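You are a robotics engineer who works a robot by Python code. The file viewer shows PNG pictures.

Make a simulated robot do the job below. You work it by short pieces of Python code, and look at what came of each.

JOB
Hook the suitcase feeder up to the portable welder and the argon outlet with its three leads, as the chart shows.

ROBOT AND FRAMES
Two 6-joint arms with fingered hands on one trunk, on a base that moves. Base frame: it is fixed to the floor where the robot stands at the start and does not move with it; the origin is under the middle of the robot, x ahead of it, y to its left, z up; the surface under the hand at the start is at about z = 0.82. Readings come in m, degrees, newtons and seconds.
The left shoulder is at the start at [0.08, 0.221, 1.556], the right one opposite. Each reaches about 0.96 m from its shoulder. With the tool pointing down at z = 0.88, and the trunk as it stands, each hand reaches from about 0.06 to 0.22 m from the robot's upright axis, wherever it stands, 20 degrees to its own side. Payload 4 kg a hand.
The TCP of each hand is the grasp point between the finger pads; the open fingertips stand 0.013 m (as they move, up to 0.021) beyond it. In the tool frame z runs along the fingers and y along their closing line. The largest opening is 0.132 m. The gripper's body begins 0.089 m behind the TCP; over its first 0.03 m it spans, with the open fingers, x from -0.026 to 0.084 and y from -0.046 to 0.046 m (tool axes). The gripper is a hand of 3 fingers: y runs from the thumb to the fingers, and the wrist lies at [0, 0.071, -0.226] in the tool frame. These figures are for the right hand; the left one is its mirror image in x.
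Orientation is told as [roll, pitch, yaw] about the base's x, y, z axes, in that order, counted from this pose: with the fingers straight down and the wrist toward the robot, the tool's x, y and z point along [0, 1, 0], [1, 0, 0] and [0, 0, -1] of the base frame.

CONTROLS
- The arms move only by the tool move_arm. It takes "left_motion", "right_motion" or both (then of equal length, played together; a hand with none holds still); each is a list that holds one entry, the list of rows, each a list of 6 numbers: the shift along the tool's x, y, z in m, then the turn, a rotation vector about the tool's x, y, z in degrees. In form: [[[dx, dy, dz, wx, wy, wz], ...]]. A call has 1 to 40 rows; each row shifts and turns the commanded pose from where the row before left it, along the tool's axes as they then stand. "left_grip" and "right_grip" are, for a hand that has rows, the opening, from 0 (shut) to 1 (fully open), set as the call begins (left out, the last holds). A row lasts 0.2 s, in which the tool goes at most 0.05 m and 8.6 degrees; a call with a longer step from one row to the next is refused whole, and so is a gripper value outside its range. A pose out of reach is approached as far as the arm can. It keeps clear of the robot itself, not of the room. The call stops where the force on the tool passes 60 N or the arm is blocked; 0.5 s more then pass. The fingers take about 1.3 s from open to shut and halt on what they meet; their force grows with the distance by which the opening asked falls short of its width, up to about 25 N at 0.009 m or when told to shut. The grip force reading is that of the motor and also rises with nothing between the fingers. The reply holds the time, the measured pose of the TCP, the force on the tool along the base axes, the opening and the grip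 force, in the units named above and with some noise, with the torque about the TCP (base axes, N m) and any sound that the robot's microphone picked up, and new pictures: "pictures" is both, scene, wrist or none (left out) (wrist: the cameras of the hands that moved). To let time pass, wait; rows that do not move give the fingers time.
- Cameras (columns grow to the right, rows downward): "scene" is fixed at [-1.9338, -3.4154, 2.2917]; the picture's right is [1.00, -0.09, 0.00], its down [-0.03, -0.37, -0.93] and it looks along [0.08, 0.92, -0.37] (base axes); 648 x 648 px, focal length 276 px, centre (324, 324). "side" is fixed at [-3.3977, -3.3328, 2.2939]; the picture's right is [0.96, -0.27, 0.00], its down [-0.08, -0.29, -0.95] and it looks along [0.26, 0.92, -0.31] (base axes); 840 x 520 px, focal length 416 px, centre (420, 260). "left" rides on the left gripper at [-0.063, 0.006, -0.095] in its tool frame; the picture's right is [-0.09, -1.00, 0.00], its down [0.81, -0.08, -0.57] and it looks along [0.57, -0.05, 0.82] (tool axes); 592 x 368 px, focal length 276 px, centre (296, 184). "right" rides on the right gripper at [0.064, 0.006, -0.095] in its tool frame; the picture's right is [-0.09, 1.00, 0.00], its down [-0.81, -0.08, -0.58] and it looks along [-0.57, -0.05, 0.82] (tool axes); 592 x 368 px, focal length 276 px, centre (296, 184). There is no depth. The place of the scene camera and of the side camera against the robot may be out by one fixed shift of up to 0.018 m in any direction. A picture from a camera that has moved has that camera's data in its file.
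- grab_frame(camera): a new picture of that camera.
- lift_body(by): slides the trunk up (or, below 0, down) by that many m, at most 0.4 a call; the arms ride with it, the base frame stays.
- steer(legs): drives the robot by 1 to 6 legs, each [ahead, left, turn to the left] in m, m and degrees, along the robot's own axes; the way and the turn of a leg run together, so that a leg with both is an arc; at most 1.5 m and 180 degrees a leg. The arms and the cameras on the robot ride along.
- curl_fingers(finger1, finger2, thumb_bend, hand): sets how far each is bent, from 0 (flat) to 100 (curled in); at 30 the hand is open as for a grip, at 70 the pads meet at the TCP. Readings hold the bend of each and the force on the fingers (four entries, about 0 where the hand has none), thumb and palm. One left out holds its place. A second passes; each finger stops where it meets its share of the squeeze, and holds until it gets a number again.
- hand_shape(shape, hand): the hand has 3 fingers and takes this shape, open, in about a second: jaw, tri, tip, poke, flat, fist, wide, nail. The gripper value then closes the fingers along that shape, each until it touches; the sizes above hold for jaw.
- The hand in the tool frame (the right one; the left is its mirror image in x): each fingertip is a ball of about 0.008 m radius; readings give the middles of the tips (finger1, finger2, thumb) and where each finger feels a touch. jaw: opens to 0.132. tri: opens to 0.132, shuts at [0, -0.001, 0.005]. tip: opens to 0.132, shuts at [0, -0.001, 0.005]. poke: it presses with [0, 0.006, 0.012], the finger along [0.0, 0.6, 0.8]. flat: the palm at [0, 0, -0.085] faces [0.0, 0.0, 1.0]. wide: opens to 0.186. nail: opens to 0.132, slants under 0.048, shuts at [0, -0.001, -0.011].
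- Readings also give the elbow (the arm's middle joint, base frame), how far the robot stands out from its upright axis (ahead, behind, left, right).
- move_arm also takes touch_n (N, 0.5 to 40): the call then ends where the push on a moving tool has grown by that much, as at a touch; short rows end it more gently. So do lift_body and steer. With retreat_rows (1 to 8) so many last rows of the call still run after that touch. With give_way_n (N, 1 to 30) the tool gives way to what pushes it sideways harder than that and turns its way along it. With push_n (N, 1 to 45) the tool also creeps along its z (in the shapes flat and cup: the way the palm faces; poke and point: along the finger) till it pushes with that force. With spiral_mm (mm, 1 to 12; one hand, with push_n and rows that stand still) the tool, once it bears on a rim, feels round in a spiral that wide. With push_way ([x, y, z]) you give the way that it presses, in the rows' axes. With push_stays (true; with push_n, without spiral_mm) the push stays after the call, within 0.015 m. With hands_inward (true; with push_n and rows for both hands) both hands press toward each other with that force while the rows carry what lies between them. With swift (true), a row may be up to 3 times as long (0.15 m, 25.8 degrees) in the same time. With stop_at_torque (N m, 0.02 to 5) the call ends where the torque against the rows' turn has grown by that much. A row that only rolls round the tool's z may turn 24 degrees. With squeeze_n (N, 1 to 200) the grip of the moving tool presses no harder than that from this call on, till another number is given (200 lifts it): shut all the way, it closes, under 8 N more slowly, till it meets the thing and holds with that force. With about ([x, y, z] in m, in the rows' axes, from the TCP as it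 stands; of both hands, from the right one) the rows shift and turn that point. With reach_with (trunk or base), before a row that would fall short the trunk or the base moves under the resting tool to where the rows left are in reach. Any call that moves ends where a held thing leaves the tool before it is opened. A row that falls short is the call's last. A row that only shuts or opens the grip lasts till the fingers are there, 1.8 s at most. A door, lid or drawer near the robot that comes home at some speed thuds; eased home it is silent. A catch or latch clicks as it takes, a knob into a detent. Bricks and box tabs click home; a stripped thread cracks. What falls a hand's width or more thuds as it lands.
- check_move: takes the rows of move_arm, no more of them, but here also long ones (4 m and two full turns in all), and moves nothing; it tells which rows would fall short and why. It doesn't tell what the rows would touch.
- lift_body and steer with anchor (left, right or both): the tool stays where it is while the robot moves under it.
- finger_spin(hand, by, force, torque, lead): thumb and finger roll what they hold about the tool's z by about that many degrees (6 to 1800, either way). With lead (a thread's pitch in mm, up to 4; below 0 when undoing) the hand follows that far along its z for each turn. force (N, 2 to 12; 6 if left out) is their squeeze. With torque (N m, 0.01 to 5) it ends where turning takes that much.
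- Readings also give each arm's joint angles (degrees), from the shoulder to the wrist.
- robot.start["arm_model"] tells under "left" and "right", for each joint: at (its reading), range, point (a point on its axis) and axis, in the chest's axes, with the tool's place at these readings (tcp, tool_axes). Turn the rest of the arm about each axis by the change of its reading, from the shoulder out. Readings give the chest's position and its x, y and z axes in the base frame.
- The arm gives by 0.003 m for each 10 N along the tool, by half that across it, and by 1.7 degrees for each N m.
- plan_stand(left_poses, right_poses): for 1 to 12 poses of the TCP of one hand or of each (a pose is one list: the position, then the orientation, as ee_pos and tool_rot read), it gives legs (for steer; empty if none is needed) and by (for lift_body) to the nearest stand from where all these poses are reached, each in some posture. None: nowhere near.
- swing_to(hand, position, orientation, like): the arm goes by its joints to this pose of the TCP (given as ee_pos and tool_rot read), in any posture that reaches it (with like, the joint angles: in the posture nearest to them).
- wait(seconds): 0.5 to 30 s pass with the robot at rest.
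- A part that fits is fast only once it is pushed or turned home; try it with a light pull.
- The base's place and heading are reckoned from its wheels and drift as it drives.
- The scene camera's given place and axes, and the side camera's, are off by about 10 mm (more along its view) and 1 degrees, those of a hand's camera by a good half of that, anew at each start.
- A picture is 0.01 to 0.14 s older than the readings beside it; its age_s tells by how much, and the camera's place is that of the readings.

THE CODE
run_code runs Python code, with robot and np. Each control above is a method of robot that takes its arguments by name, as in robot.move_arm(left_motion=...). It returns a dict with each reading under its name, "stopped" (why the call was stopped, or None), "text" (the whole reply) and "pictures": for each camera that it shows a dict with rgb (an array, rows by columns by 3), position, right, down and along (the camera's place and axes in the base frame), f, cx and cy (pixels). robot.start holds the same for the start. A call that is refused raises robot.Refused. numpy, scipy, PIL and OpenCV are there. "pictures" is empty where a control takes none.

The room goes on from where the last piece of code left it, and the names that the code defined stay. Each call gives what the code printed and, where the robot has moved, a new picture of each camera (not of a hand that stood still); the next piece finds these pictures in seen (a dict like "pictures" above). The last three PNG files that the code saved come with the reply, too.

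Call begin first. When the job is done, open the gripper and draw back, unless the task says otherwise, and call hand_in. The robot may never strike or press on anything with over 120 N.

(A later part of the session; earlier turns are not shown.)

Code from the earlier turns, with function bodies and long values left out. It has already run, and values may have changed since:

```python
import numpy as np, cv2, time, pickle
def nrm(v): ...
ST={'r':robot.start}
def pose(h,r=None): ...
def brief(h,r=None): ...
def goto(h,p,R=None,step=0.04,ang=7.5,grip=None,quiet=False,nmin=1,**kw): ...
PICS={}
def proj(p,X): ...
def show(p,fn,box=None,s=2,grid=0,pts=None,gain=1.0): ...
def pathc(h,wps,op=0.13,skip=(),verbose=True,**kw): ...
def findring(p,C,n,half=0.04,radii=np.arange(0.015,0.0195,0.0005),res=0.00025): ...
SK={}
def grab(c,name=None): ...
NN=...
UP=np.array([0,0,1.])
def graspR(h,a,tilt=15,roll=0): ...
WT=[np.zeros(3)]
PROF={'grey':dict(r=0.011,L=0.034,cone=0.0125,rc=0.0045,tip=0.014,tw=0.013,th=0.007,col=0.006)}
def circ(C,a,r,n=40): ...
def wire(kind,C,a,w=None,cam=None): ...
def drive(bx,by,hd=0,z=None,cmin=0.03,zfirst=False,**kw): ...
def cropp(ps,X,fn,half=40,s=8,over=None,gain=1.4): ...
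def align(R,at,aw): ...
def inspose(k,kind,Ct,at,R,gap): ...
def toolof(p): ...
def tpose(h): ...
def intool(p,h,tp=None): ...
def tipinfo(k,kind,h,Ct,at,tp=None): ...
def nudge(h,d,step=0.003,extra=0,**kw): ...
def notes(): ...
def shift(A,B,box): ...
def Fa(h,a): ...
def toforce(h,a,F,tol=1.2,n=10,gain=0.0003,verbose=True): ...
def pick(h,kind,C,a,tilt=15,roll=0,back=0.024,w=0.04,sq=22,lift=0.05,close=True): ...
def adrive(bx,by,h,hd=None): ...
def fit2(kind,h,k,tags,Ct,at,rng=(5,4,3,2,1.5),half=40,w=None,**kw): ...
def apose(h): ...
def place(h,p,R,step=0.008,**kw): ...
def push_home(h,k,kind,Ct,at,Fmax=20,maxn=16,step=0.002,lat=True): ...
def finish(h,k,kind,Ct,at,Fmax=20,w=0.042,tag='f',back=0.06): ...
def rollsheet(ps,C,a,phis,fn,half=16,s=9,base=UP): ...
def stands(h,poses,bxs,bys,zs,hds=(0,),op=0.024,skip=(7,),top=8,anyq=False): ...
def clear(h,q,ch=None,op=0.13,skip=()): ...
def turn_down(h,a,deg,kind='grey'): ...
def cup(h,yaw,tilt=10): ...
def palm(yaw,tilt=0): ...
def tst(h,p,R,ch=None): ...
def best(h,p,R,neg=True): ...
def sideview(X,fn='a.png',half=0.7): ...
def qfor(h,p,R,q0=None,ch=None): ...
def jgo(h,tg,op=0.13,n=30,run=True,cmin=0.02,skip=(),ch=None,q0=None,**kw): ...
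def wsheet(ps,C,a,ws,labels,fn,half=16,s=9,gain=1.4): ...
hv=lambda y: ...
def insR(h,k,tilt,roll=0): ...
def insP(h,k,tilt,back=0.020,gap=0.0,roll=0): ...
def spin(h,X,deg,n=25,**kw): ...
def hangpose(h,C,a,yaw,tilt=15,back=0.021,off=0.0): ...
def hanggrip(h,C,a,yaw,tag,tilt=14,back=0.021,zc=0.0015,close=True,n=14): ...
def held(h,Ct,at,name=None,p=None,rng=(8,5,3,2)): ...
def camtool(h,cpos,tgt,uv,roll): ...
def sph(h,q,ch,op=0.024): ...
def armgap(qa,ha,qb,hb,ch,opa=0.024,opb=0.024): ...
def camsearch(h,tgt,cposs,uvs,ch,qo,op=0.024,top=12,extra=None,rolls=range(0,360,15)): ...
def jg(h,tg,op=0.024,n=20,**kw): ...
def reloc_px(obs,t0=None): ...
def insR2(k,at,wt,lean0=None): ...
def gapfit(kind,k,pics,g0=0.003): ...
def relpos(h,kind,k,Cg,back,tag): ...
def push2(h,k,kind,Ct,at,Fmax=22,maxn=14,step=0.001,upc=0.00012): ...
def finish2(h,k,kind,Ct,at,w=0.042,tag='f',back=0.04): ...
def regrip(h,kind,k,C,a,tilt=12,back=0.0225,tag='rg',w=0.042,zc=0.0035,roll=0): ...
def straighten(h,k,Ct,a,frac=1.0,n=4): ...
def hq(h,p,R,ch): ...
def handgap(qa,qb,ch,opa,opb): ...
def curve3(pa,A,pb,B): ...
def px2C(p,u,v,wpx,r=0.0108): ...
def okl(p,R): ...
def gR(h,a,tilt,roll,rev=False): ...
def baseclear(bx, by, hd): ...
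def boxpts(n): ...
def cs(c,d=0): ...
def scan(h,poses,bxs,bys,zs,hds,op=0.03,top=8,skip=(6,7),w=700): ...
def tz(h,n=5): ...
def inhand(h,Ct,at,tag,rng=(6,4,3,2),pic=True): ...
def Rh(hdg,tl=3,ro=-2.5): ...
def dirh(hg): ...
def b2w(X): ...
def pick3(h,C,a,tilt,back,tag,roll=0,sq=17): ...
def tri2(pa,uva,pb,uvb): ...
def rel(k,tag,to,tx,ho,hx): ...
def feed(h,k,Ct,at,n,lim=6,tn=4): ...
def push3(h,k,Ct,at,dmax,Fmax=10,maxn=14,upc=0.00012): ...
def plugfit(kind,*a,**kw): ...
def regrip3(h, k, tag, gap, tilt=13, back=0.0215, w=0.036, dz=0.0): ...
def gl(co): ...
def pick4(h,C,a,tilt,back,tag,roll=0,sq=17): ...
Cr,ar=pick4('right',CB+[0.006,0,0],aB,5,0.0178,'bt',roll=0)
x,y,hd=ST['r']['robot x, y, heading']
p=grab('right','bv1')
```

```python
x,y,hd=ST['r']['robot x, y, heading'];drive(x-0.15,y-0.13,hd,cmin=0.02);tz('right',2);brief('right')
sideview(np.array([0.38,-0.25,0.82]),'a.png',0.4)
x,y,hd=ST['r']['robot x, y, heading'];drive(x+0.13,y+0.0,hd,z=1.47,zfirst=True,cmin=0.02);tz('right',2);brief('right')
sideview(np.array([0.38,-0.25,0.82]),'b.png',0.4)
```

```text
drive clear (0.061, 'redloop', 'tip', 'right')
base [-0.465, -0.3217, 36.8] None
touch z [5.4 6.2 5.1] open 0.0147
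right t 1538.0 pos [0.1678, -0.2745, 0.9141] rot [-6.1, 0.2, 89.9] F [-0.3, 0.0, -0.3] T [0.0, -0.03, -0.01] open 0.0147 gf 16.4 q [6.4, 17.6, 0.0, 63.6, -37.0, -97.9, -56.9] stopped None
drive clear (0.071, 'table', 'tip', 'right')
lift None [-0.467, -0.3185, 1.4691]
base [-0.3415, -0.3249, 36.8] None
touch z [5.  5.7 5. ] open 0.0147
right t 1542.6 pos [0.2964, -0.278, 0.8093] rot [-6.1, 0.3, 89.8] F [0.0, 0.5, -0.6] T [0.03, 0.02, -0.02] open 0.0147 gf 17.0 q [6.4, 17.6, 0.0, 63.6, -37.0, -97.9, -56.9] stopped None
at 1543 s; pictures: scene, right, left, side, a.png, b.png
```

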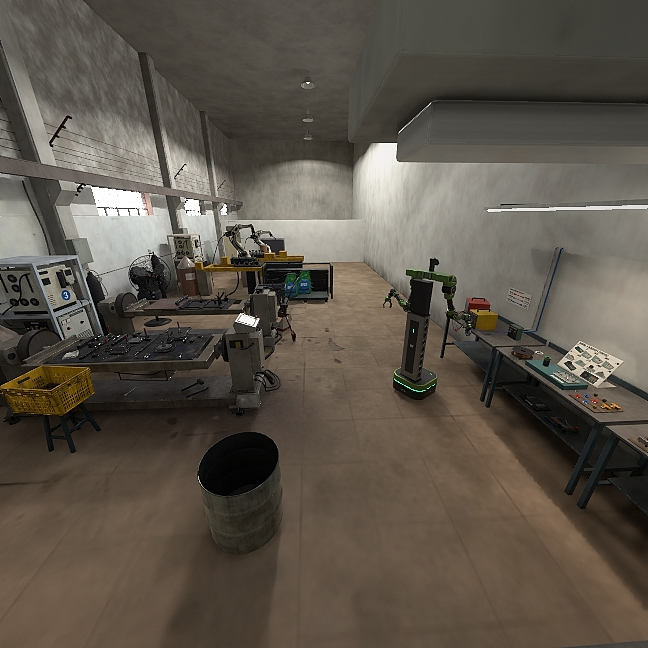

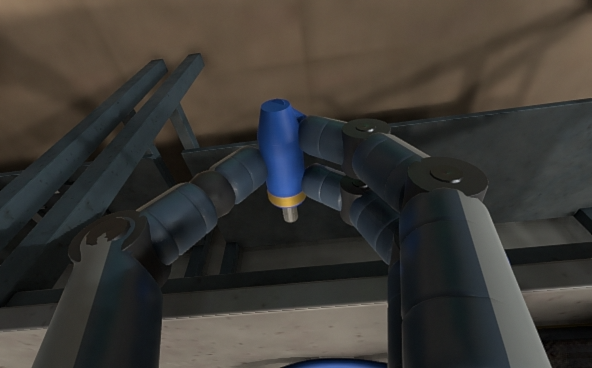

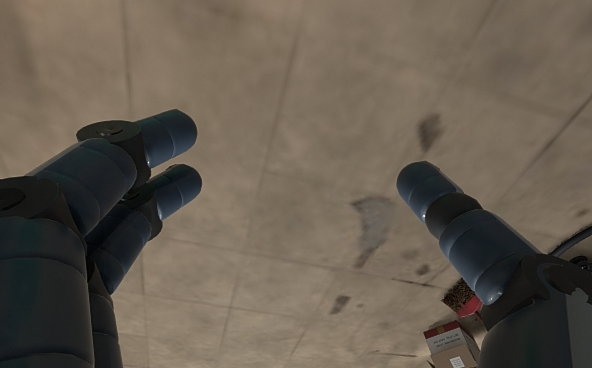

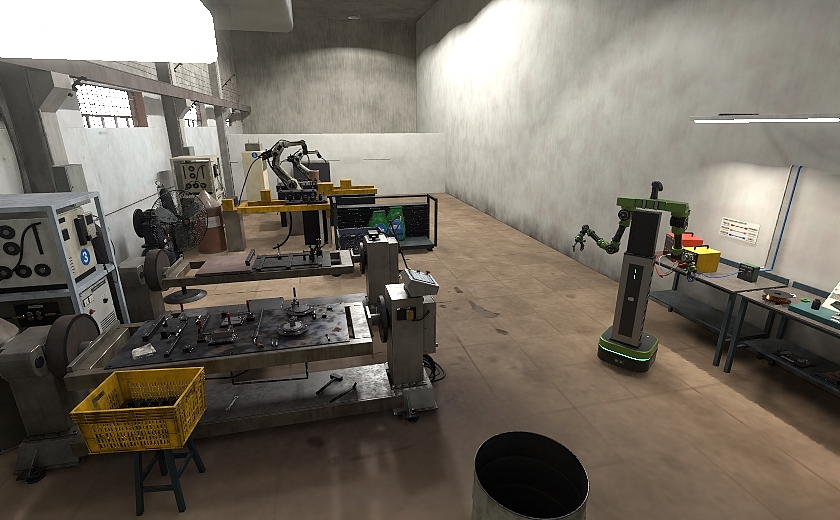

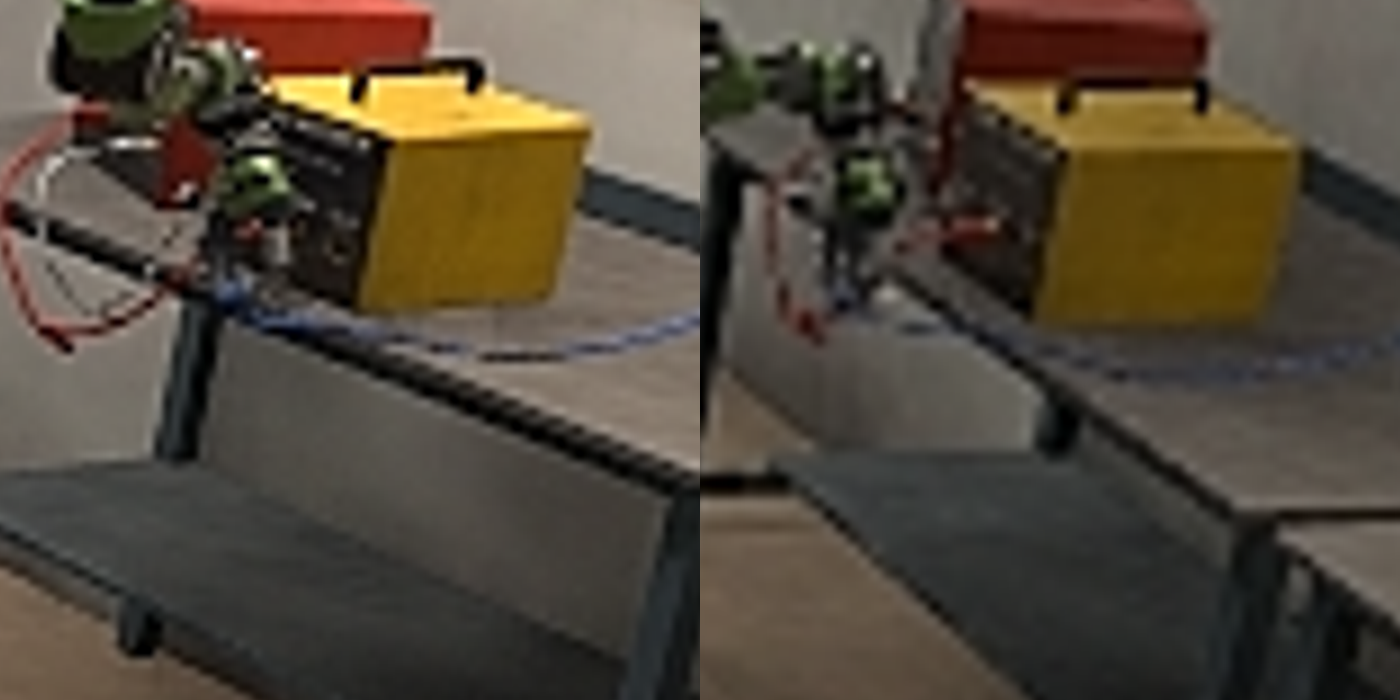

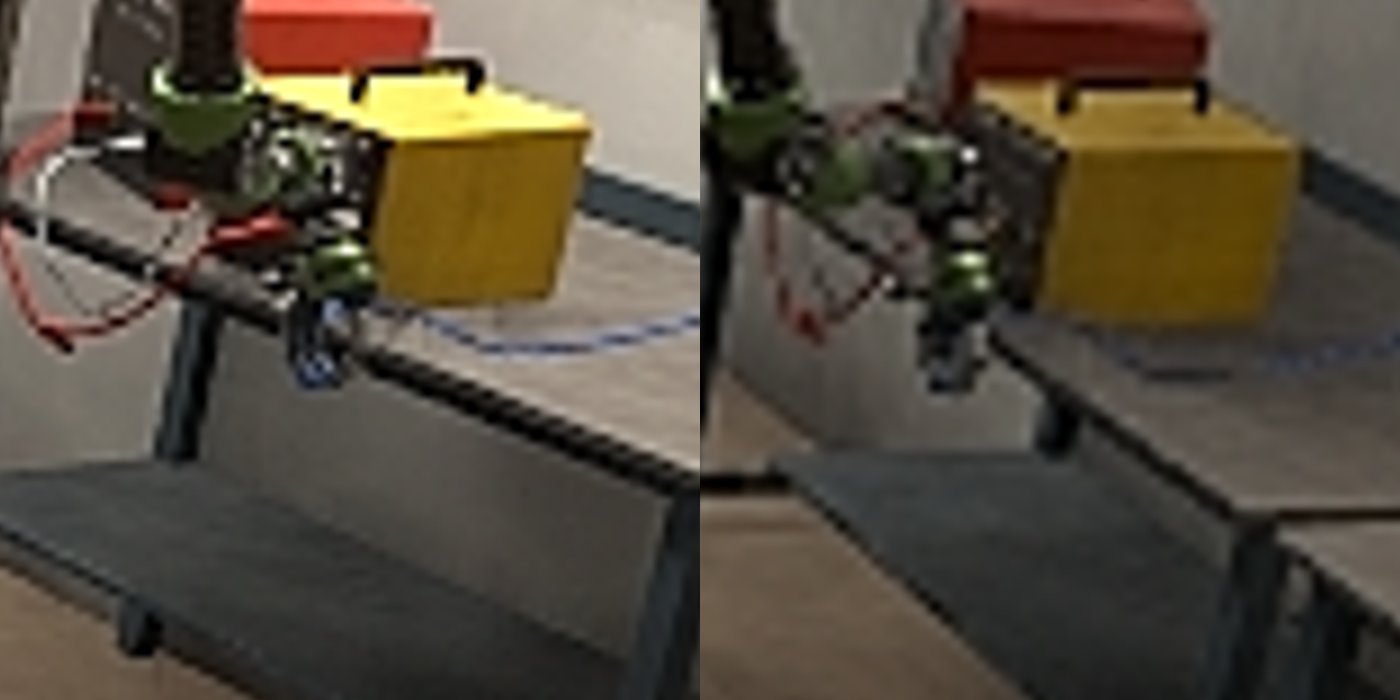

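```python
x,y,hd=ST['r']['robot x, y, heading'];drive(x-0.09,y-0.10,hd,z=1.56,cmin=0.02,zfirst=True);tz('right',2)
x,y,hd=ST['r']['robot x, y, heading'];drive(x+0.01,y-0.22,hd,cmin=0.02);tz('right',2);brief('right')
sideview(np.array([0.42,-0.4,0.82]),'a.png',0.4)
x,y,hd=ST['r']['robot x, y, heading'];drive(x+0.03,y+0.2,hd,cmin=0.02)
x,y,hd=ST['r']['robot x, y, heading'];drive(x+0.04,y+0.19,hd,cmin=0.02);tz('right',2);brief('right')
sideview(np.array([0.42,-0.3,0.82]),'b.png',0.4)
```

```text
drive clear (0.078, 'table', 'tip', 'right')
lift None [-0.3396, -0.3211, 1.5584]
base [-0.4287, -0.4218, 36.9] None
touch z [5.2 6.6 4.8] open 0.0147
drive clear (9,)
base [-0.4241, -0.6425, 36.8] None
touch z [4.9 6.2 4.8] open 0.0147
right t 1550.8 pos [0.2126, -0.5956, 0.898] rot [-6.1, 0.3, 89.9] F [-0.7, -0.5, -1.0] T [-0.02, -0.02, -0.01] open 0.0147 gf 17.1 q [6.4, 17.5, 0.0, 63.9, -37.0, -98.1, -57.0] stopped None
drive clear (9,)
base [-0.3958, -0.4405, 37.5] None
drive clear (0.089, 'redloop', 'tip', 'right')
base [-0.3512, -0.2481, 37.9] None
touch z [5.4 6.2 4.9] open 0.0147
right t 1556.4 pos [0.2807, -0.1962, 0.8989] rot [-6.1, 0.1, 90.8] F [0.0, 0.8, 0.5] T [0.0, 0.02, 0.02] open 0.0147 gf 17.3 q [6.4, 17.4, 0.0, 64.0, -37.0, -98.1, -57.1] stopped None
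at 1556 s; pictures: scene, right, left, side, a.png, b.png
```

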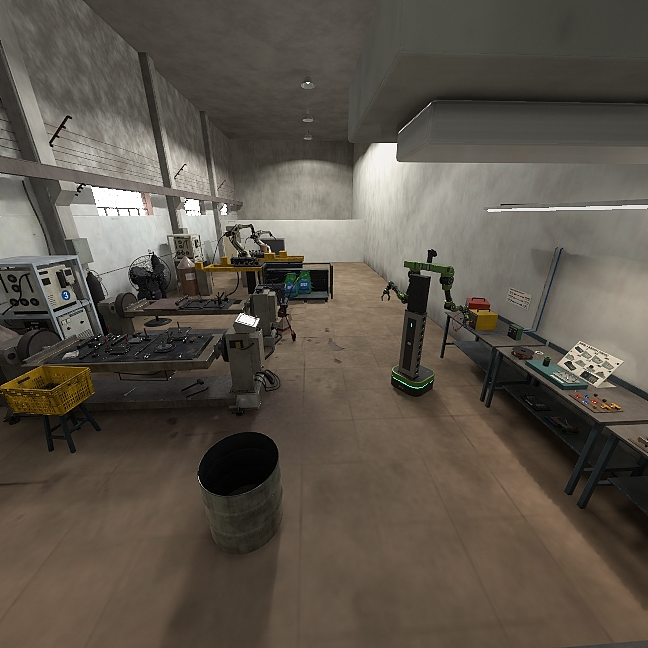

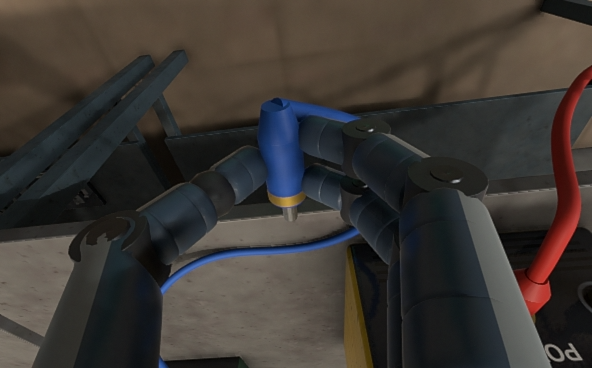

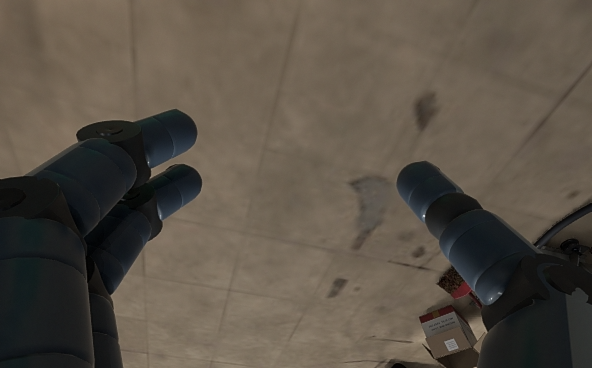

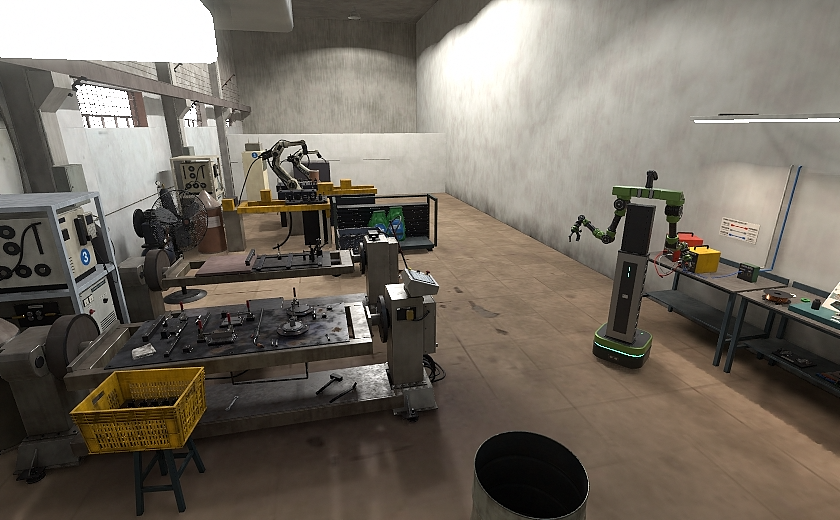

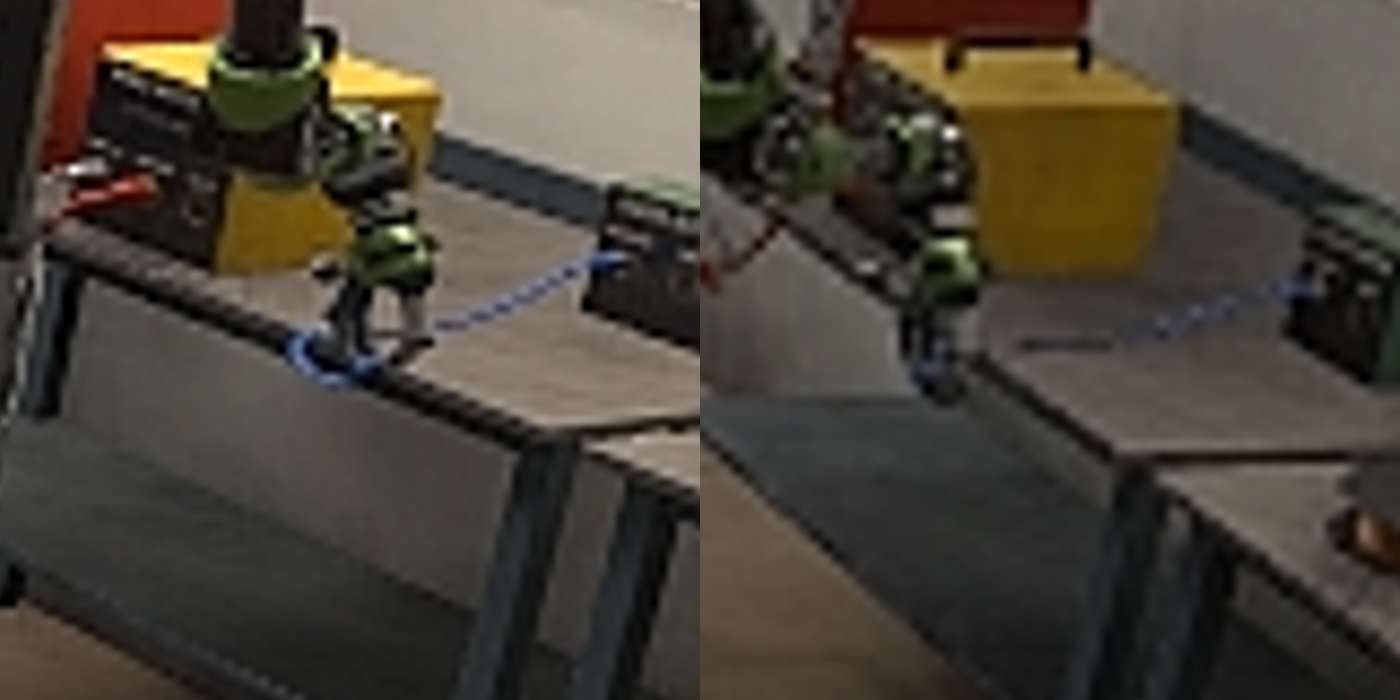

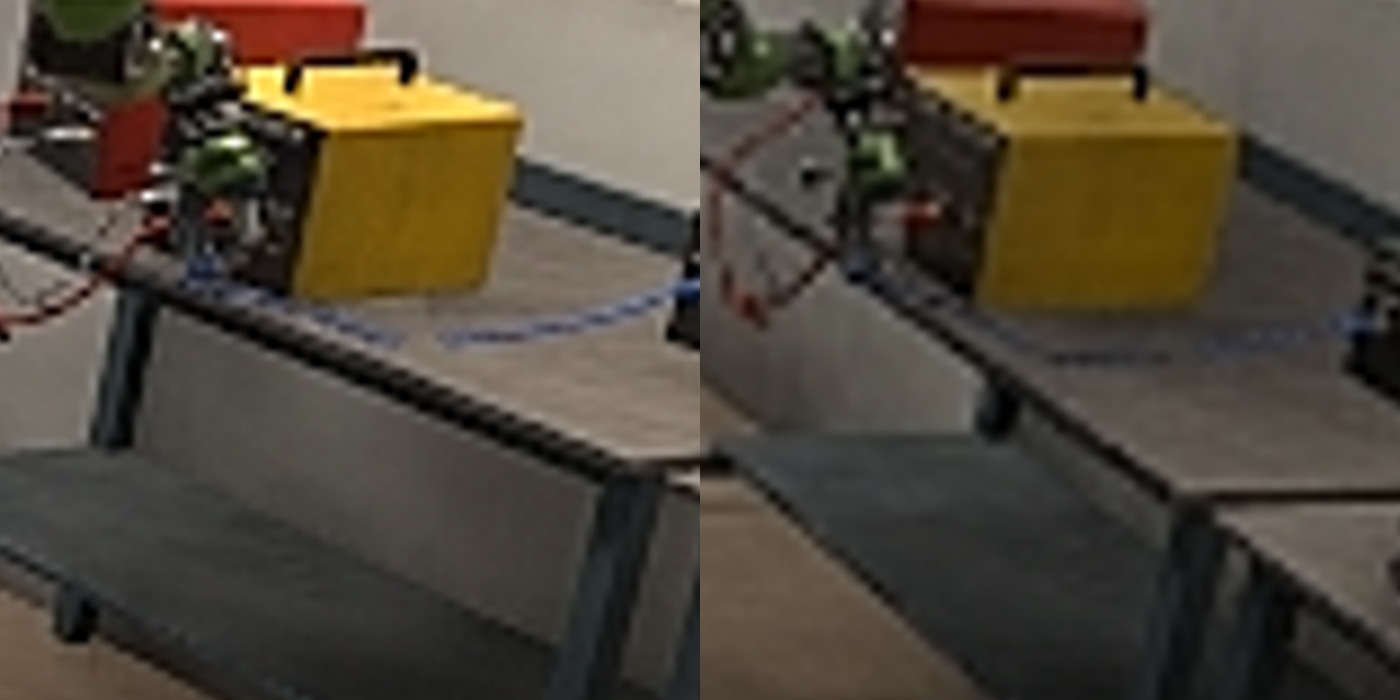

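```python
k='GAS'
x,y,hd=ST['r']['robot x, y, heading'];drive(x+0.06,y+0.075,hd,cmin=0.02);tz('right',2);brief('right')
p=grab('right','bw1');show(p,'a.png',s=2,pts=[proj(p,SK[k_]) for k_ in('GAS','POWER','CONTROL','ARGON')])
for k_ in('GAS','CONTROL'): print(k_,proj(p,SK[k_]))
print(findring(p,SK[k],NN[k],half=0.04))
```

```text
drive clear (0.037, 'redloop', 'tip', 'right')
base [-0.2983, -0.1785, 37.7] None
touch z [5.2 6.4 4.9] open 0.0147
right t 1559.5 pos [0.3384, -0.1218, 0.8985] rot [-6.1, 0.2, 90.6] F [-0.9, 0.3, 0.6] T [0.01, -0.02, 0.02] open 0.0147 gf 17.3 q [6.4, 17.5, 0.0, 64.0, -37.0, -98.1, -57.0] stopped None
GAS [310.3117 285.1602]
CONTROL [533.9685 272.0403]
(array([316.7582, 282.1534]), np.float64(0.016), np.float32(3877.434), array([ 0.4404, -0.112 ,  0.893 ]))
at 1559 s; pictures: scene, right, left, side, a.png
```

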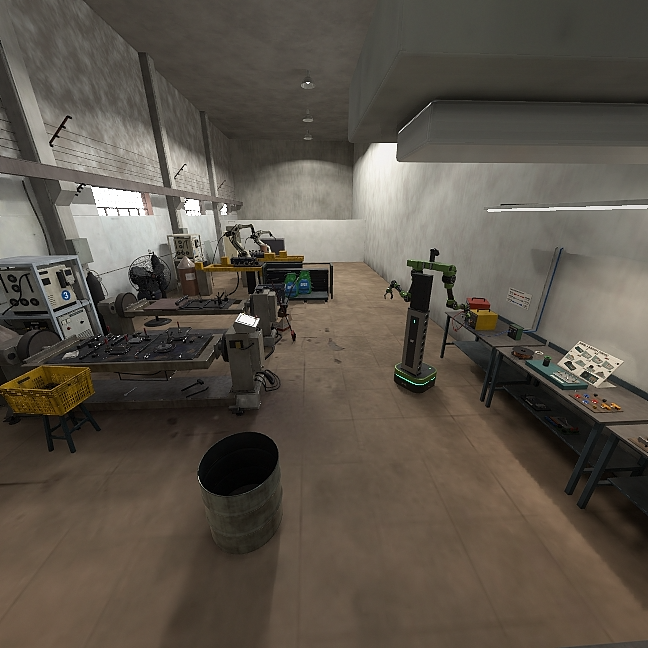

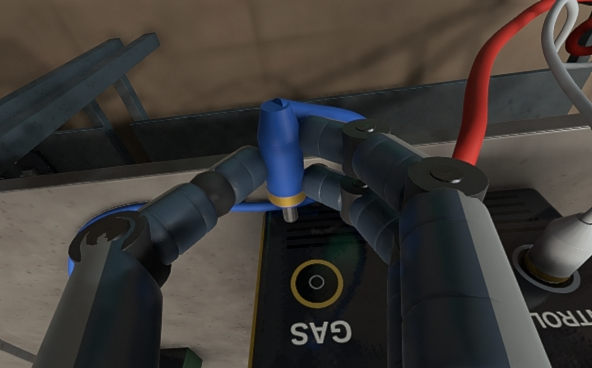

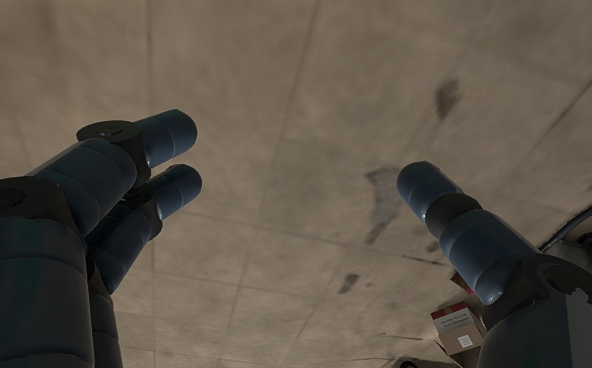

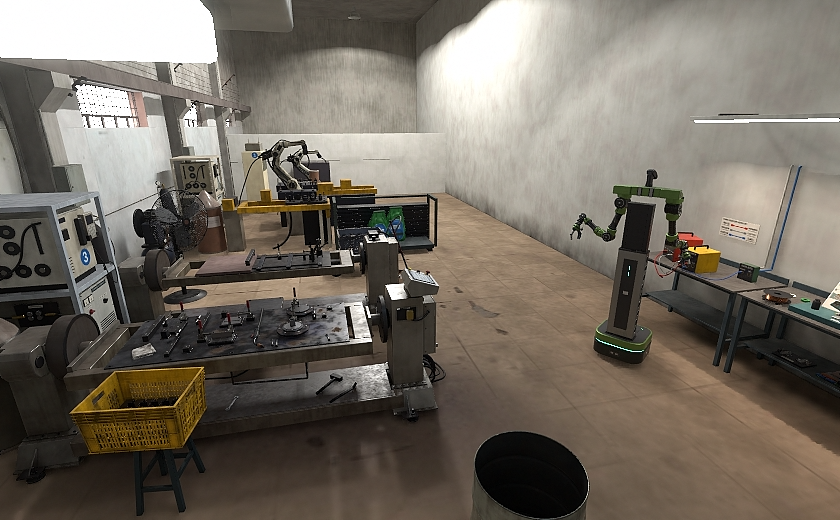

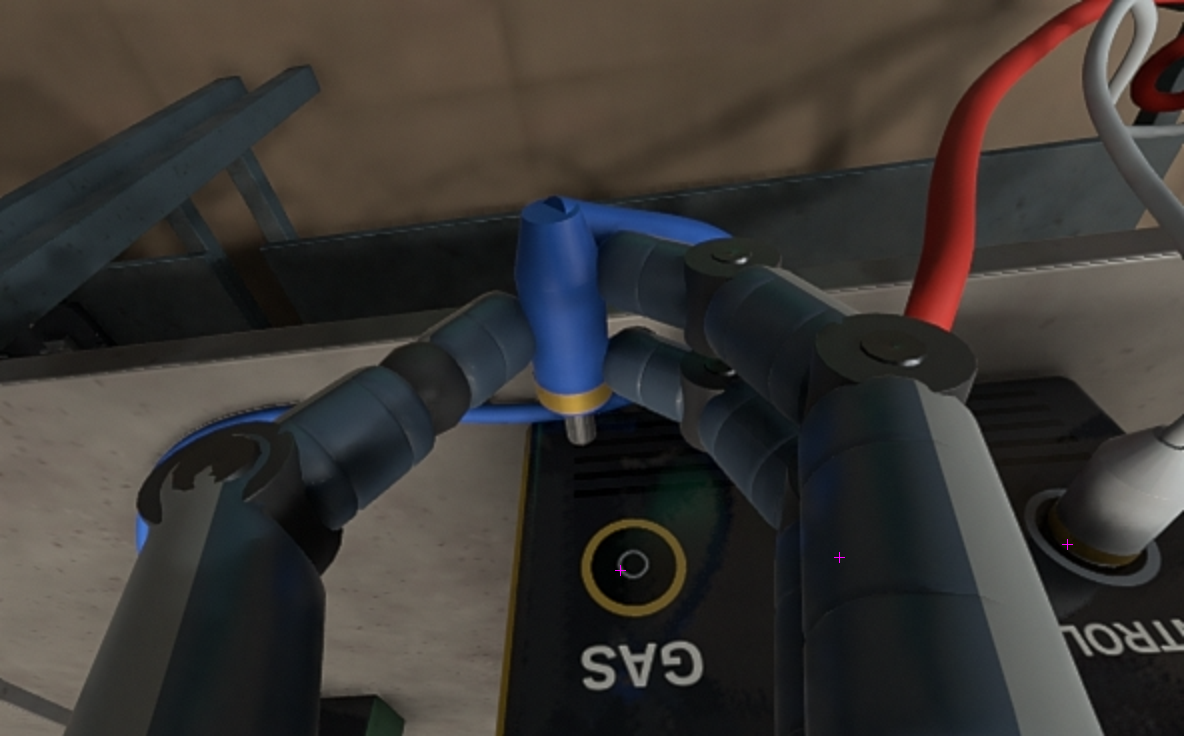

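```python
h='right';k='GAS'
p=grab('right','bw2')
show(p,'c.png',None,2) if False else None
from PIL import Image
Image.fromarray(p['rgb']).resize((1184,736),Image.LANCZOS).save('c.png')
print(WT, SK['GAS'], NN['GAS'])
for kk in ['GAS','CONTROL','POWER']:
    print(kk, proj(p,SK[kk]))
print(Cr,ar)
tipinfo(k,'blue',h,Cr,ar)
brief(ST['r']) if False else None
print(ST['r']['text'])
```

```text
[array([0.012 , 0.0643, 0.0712])] [ 0.4404 -0.1165  0.8949] [-0.9999 -0.0138  0.    ]
GAS [310.3117 285.1602]
CONTROL [533.9685 272.0403]
POWER [419.7518 278.7188]
[-0.0191 -0.0002  0.0068] [-0.9999 -0.0067 -0.0154]
tip: depth -63.3 left -5.8 up 0.6 mm; angle left -0.5 up 7.0 F [-0.9, 0.3, 0.6] T [0.01, -0.02, 0.02]
time: 1559.5
left_ee_pos: [-0.6285, 0.3872, 1.1151]
left_tool_rot: [0.5, 0.4, 12.4]
left_contact_force: [-0.1, -0.3, -0.3]
left_mean force: [-0.13, 0.32, -0.53]
left_ft_torque: [0.01, -0.01, 0.0]
left_opening: 0.0797
left_grasp_force: 0.0
left_shape: jaw
left_bend: [46.0, 46.0, 46.0]
left_finger forces: [0.0, 0.1, 0.0, 0.1, 0.1, 0.0]
left_fingertips: [[-0.0115, 0.0458, 0.0054], [0.0114, 0.0476, 0.0058], [-0.001, -0.0495, 0.0036]]
left_joint angles: [80.8, 7.9, 0.0, 113.9, -39.8, -104.1, -122.1]
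left_elbow: [-0.4122, 0.1239, 1.1956]
right_ee_pos: [0.3384, -0.1218, 0.8985]
right_tool_rot: [-6.1, 0.2, 90.6]
right_contact_force: [-0.9, 0.3, 0.6]
right_mean force: [-0.1, -0.19, -0.57]
right_ft_torque: [0.01, -0.02, 0.02]
right_opening: 0.0147
right_grasp_force: 17.3
right_shape: jaw
right_bend: [66.0, 66.0, 66.0]
right_finger forces: [7.7, 8.0, 0.0, 0.0, 15.4, 0.0]
right_fingertips: [[0.0125, 0.015, 0.0047], [-0.0117, 0.0144, 0.0054], [0.0004, -0.0141, 0.0023]]
right_touch: [[0.0121, 0.0094, 0.0055], [-0.0108, 0.009, 0.0057], [0.0003, -0.0091, 0.0047]]
right_joint angles: [6.4, 17.5, 0.0, 64.0, -37.0, -98.1, -57.0]
right_elbow: [0.0282, -0.2274, 1.213]
right joints allow a turn about the tool's z of: [240.0, -100.0]
trunk travel left (down, up): [-0.811, 0.029]
robot x, y, heading: [-0.2982, -0.1784, 37.7]
stands out: [0.61, 0.29, 0.691, 0.397]
chest position: [-0.2962, -0.1738, 1.558]
chest axes: [[0.7922, 0.6103, -0.0019], [-0.6103, 0.7922, -0.0007], [0.001, 0.0017, 1.0]]
at 1559 s; pictures: c.png
```

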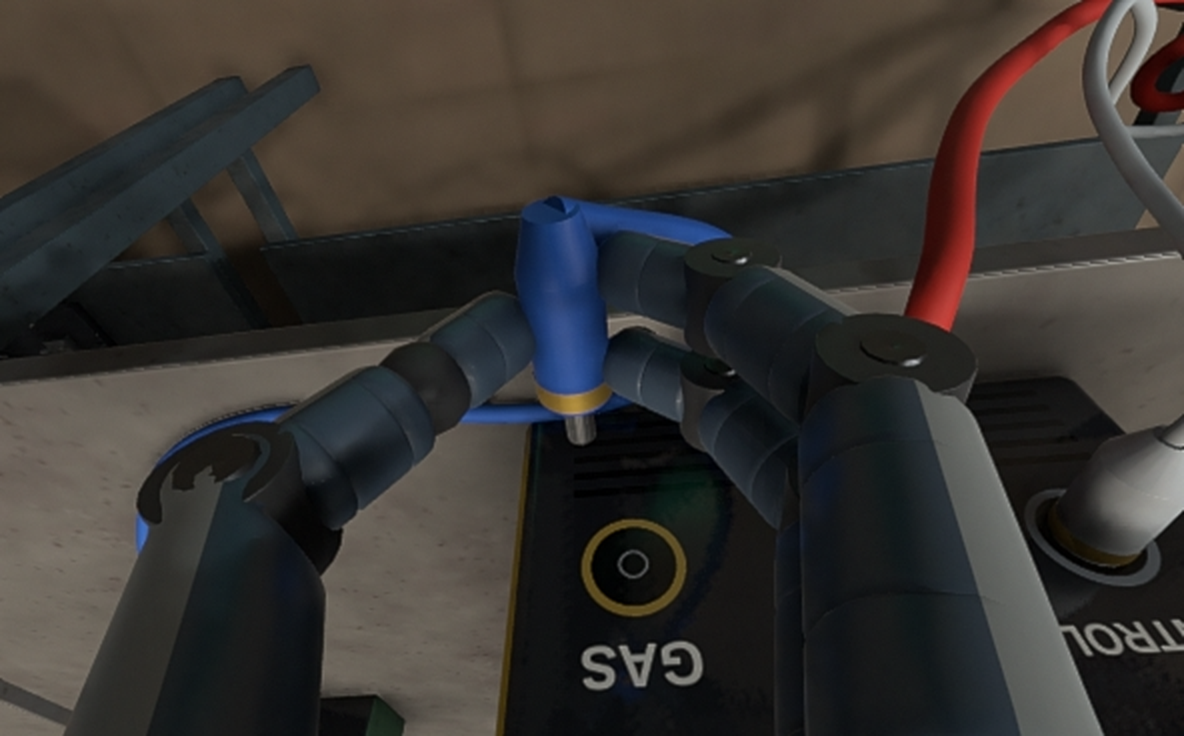

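```python
reloc_px([('bw2','GAS',(316.5,282.0)),('bw2','CONTROL',(546.0,268.0))])
print(SK['GAS'],NN['GAS'])
aw=-NN[k]
ar=nrm(np.array([-0.997,-0.0067,0.078]))
# keep the tip pixel fixed: check projected tip
pp,RR=toolof(PICS['bw2'])
for a_ in [ar,np.array([-0.9999,-0.0067,-0.0154])]:
    print(proj(PICS['bw2'],pp+RR@(Cr+a_*PROF['blue']['tip'])),proj(PICS['bw2'],pp+RR@Cr))
tipinfo(k,'blue',h,Cr,ar)
q_=intool(PICS['bw2'],h)
cropp([q_,q_],Cr-ar*0.008,'a.png',half=72,s=5,over=wire('blue',Cr,ar),gain=1.5)
cropp([q_,q_],Cr-ar*0.008,'b.png',half=72,s=5,gain=1.5)
```

```text
[0.0075 0.0702 0.0786] [ 0.6 -0.1 -0.6 -0.5]
[ 0.4366 -0.1118  0.8949] [-0.9998 -0.0212  0.    ]
[291.6487 222.7829] [287.7553 195.44  ]
[291.6313 225.2975] [287.7553 195.44  ]
tip: depth -59.5 left -10.1 up -1.2 mm; angle left -0.9 up 1.7 F [-0.9, 0.3, 0.6] T [0.01, -0.02, 0.02]
at 1559 s; pictures: a.png, b.png
```

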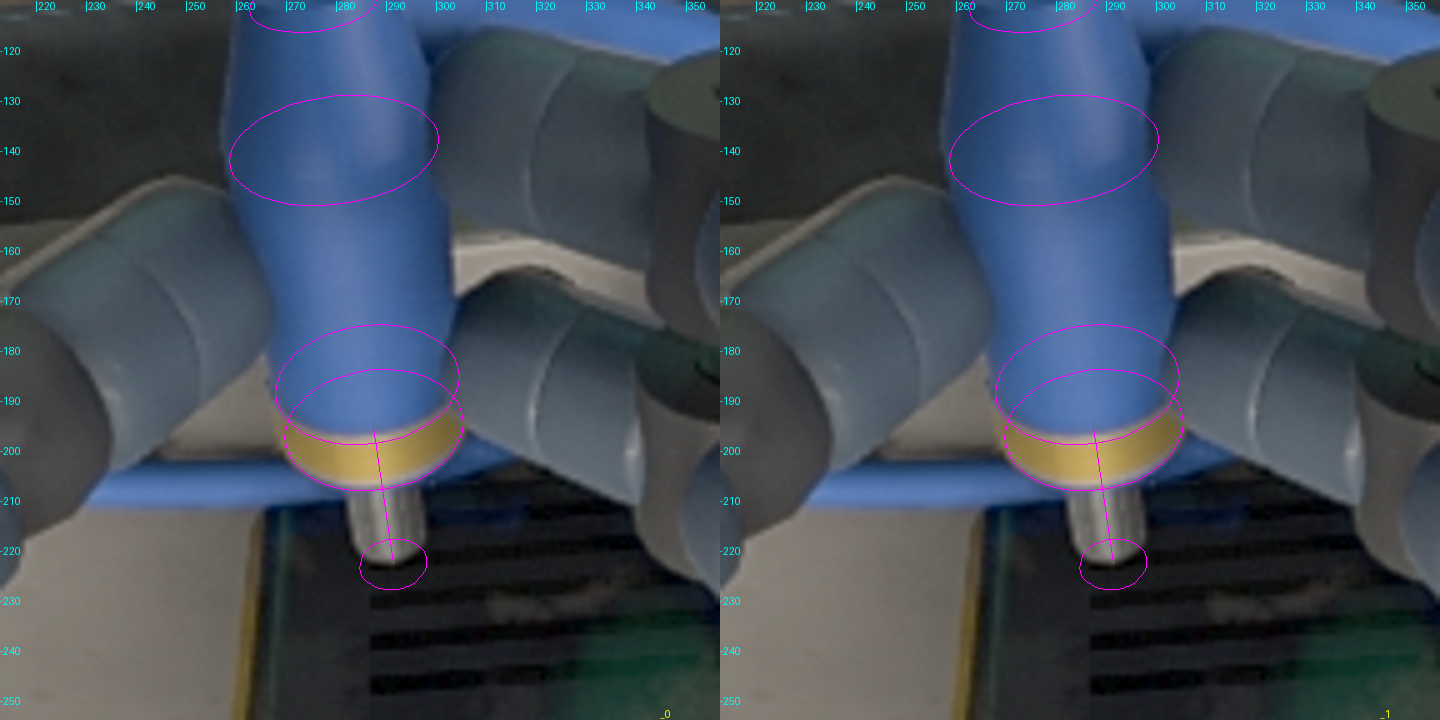

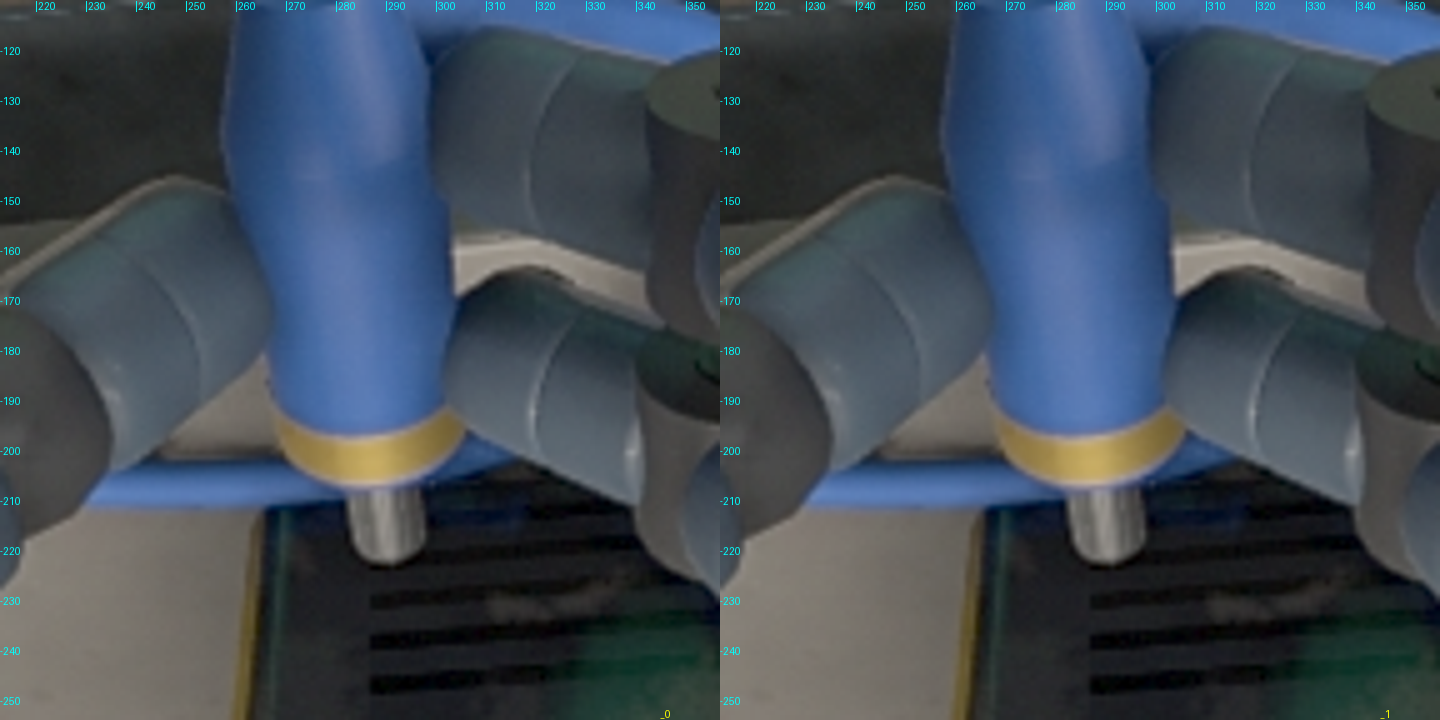

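```python
print(list(PICS.keys())[-40:])
pp,RR=pose(h)
tp,TR=inspose(k,'blue',Cr,ar,RR,0.025)
print(tp,np.degrees(np.arccos(-TR[2,2])))
print(pathc(h,[(tp,TR)],0.015,skip=(7,),verbose=False))
goto(h,tp,TR,step=0.005,ang=2,touch_n=4,quiet=True);notes()
place(h,tp,TR,step=0.003,touch_n=4)
tz(h,1)
p=grab(h,'bw3');pp,RR=toolof(p)
tipinfo(k,'blue',h,Cr,ar,(pp,RR))
print(proj(p,SK[k]),proj(p,SK['CONTROL']))
L=wire('blue',pp+RR@Cr,RR@ar)+[circ(SK[k],NN[k],0.0155),circ(SK[k],NN[k],0.0005)]
cropp([p],SK[k]+NN[k]*0.012,'a.png',half=60,s=8,over=L,gain=1.6)
```

```text
['bn2', 'bn3', 'bn4', 'bpa', 'bpb', 'bpc', 'bp2', 'bp3', 'q0o', 'q0x', 'q1o', 'q1x', 'q2o', 'q2x', 'q3o', 'q3x', 'g1x', 'rg0', 'rg1', 'q4o', 'q4x', 'q5o', 'q5x', 'fa', 'fax', 'bq1', 'br1', 'br2', 'br3', 'bsa', 'bsb', 'bsc', 'bta', 'btb', 'btc', 'bu1', 'bu2', 'bv1', 'bw1', 'bw2']
[ 0.3728 -0.1131  0.9002] 4.476652833643482
(np.float64(20.608158541237216), 0.031)
touch z [5.8 5.7 4.5] open 0.0147
tip: depth -24.5 left -0.1 up -0.9 mm; angle left 0.1 up -0.2 F [0.1, -0.2, 0.5] T [0.02, 0.03, 0.0]
[295.8099 252.7793] [554.1132 236.1151]
at 1563 s; pictures: scene, right, side, a.png
```

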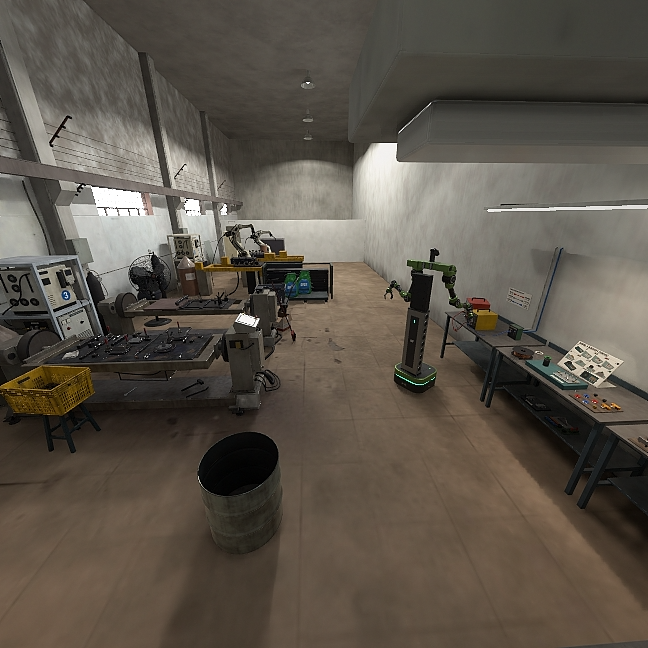

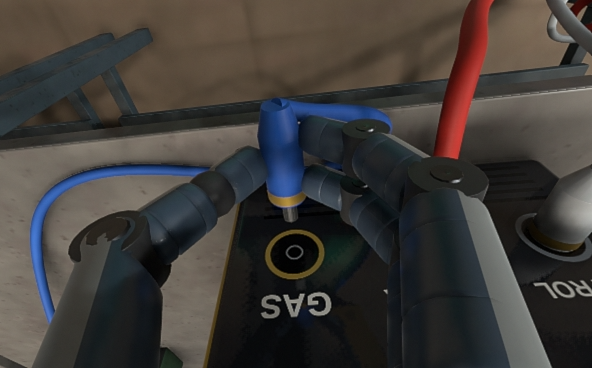

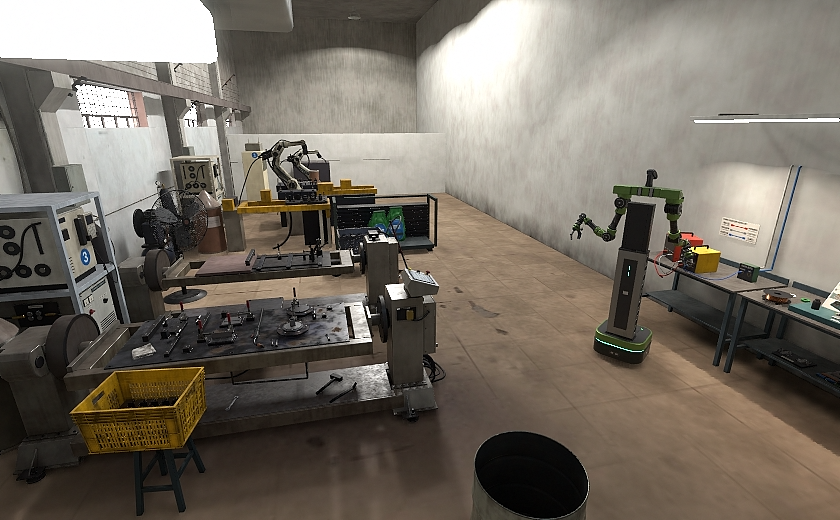

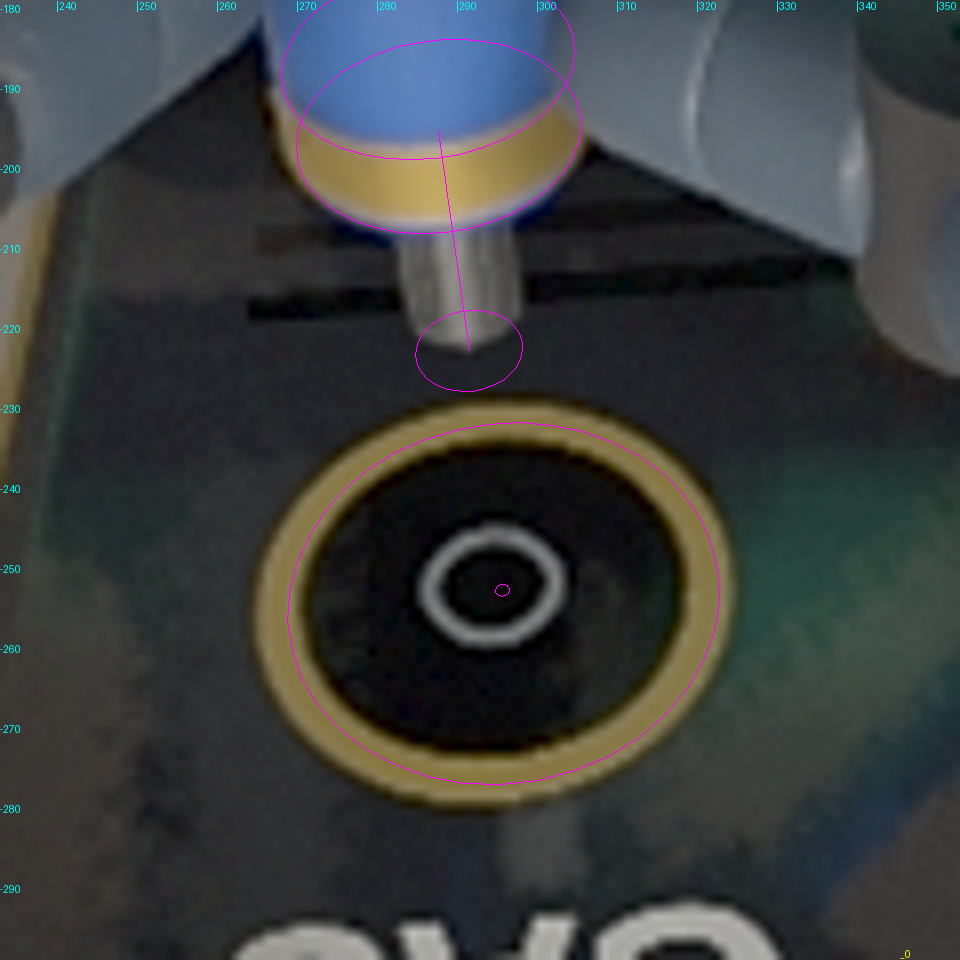

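```python
from PIL import Image, ImageDraw
def tile(names,box,s,fn,gain=1.6):
    ims=[]
    for n in names:
        a=np.clip(PICS[n]['rgb'].astype(float)*gain,0,255).astype(np.uint8)
        im=Image.fromarray(a).crop(box).resize(((box[2]-box[0])*s,(box[3]-box[1])*s),Image.BICUBIC)
        d=ImageDraw.Draw(im)
        for u in range((box[0]//10+1)*10,box[2],10): d.line([((u-box[0]+0.5)*s,0),((u-box[0]+0.5)*s,8)],fill=(0,255,255));d.text(((u-box[0])*s+3,8),str(u),fill=(0,255,255))
        for v in range((box[1]//10+1)*10,box[3],10): d.line([(0,(v-box[1]+0.5)*s),(8,(v-box[1]+0.5)*s)],fill=(0,255,255));d.text((10,(v-box[1])*s-3),str(v),fill=(0,255,255))
        d.text((im.width-50,im.height-14),n,fill=(255,255,0))
        ims.append(im)
    W=sum(i.width for i in ims);o=Image.new('RGB',(W,ims[0].height));x=0
    for i in ims:o.paste(i,(x,0));x+=i.width
    o.save(fn)
tile(['q0o','q1o','q2o','q3o'],(255,170,330,265),5,'a.png')
for n in ['q0o','q1o','q2o','q3o']:
    pp,RR=toolof(PICS[n]);print(n,np.round(pp,4),np.round(RR[:,2],3))
```

```text
q0o [ 0.6865 -0.4081  0.9008] [ 0.063 -0.    -0.998]
q1o [ 0.7123 -0.4058  0.903 ] [ 0.064 -0.001 -0.998]
q2o [ 0.7198 -0.4047  0.9024] [ 0.062 -0.001 -0.998]
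q3o [ 0.7285 -0.4055  0.9024] [ 0.056 -0.001 -0.998]
at 1563 s; pictures: a.png
```

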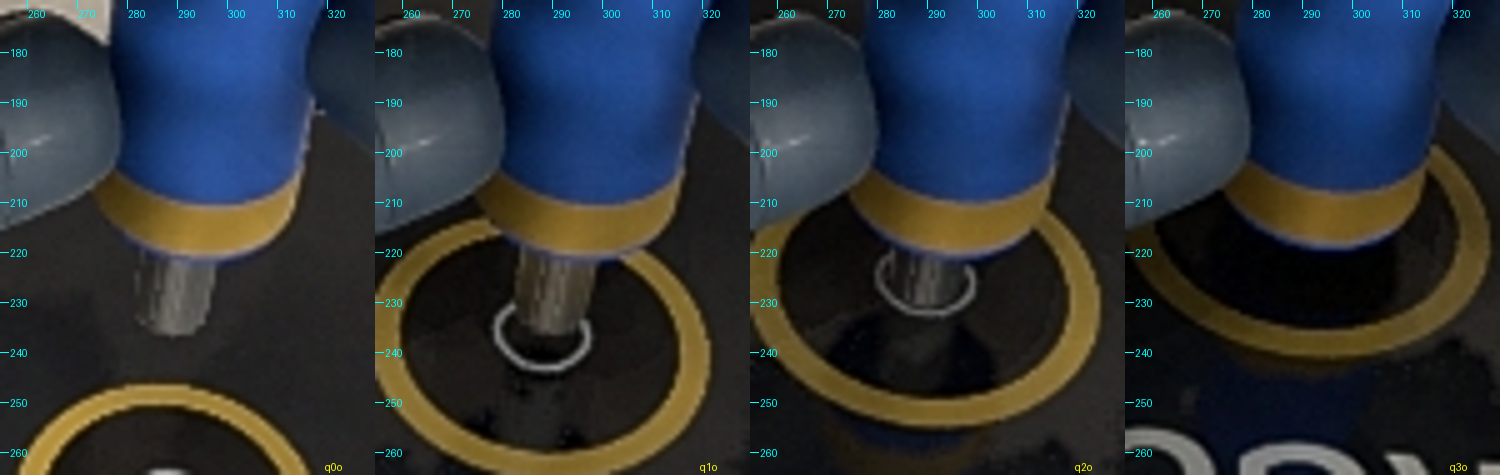

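```python
reloc_px([('bw3','GAS',(294.5,252.2)),('bw2','GAS',(316.5,282.0)),('bw2','CONTROL',(546.0,268.0))])
aw=-NN[k]
pp,RR=pose(h)
tp,TR=inspose(k,'blue',Cr,ar,RR,0.002)
tp=tp+np.cross(UP,aw)*0.0003
print(pathc(h,[(tp,TR)],0.015,skip=(7,),verbose=False))
goto(h,tp,TR,step=0.003,ang=2,touch_n=3,quiet=True);notes()
place(h,tp,TR,step=0.002,touch_n=3)
tz(h,1)
p=grab(h,'bw4');pp,RR=toolof(p)
tipinfo(k,'blue',h,Cr,ar,(pp,RR))
print(proj(p,SK[k]))
tile(['bw3','bw4'],(250,170,335,285),8,'a.png')
```

```text
[0.0072 0.0698 0.0782] [ 0.7  0.2  0.1 -0.4 -0.8 -0.8]
(np.float64(23.987365933739426), 0.009)
touch z [5.  5.6 5.8] open 0.0147
tip: depth -3.7 left 0.9 up 0.2 mm; angle left -0.4 up 0.2 F [-0.7, 0.4, -0.2] T [0.03, 0.04, -0.02]
[290.6659 227.3552]
at 1566 s; pictures: scene, right, side, a.png
```

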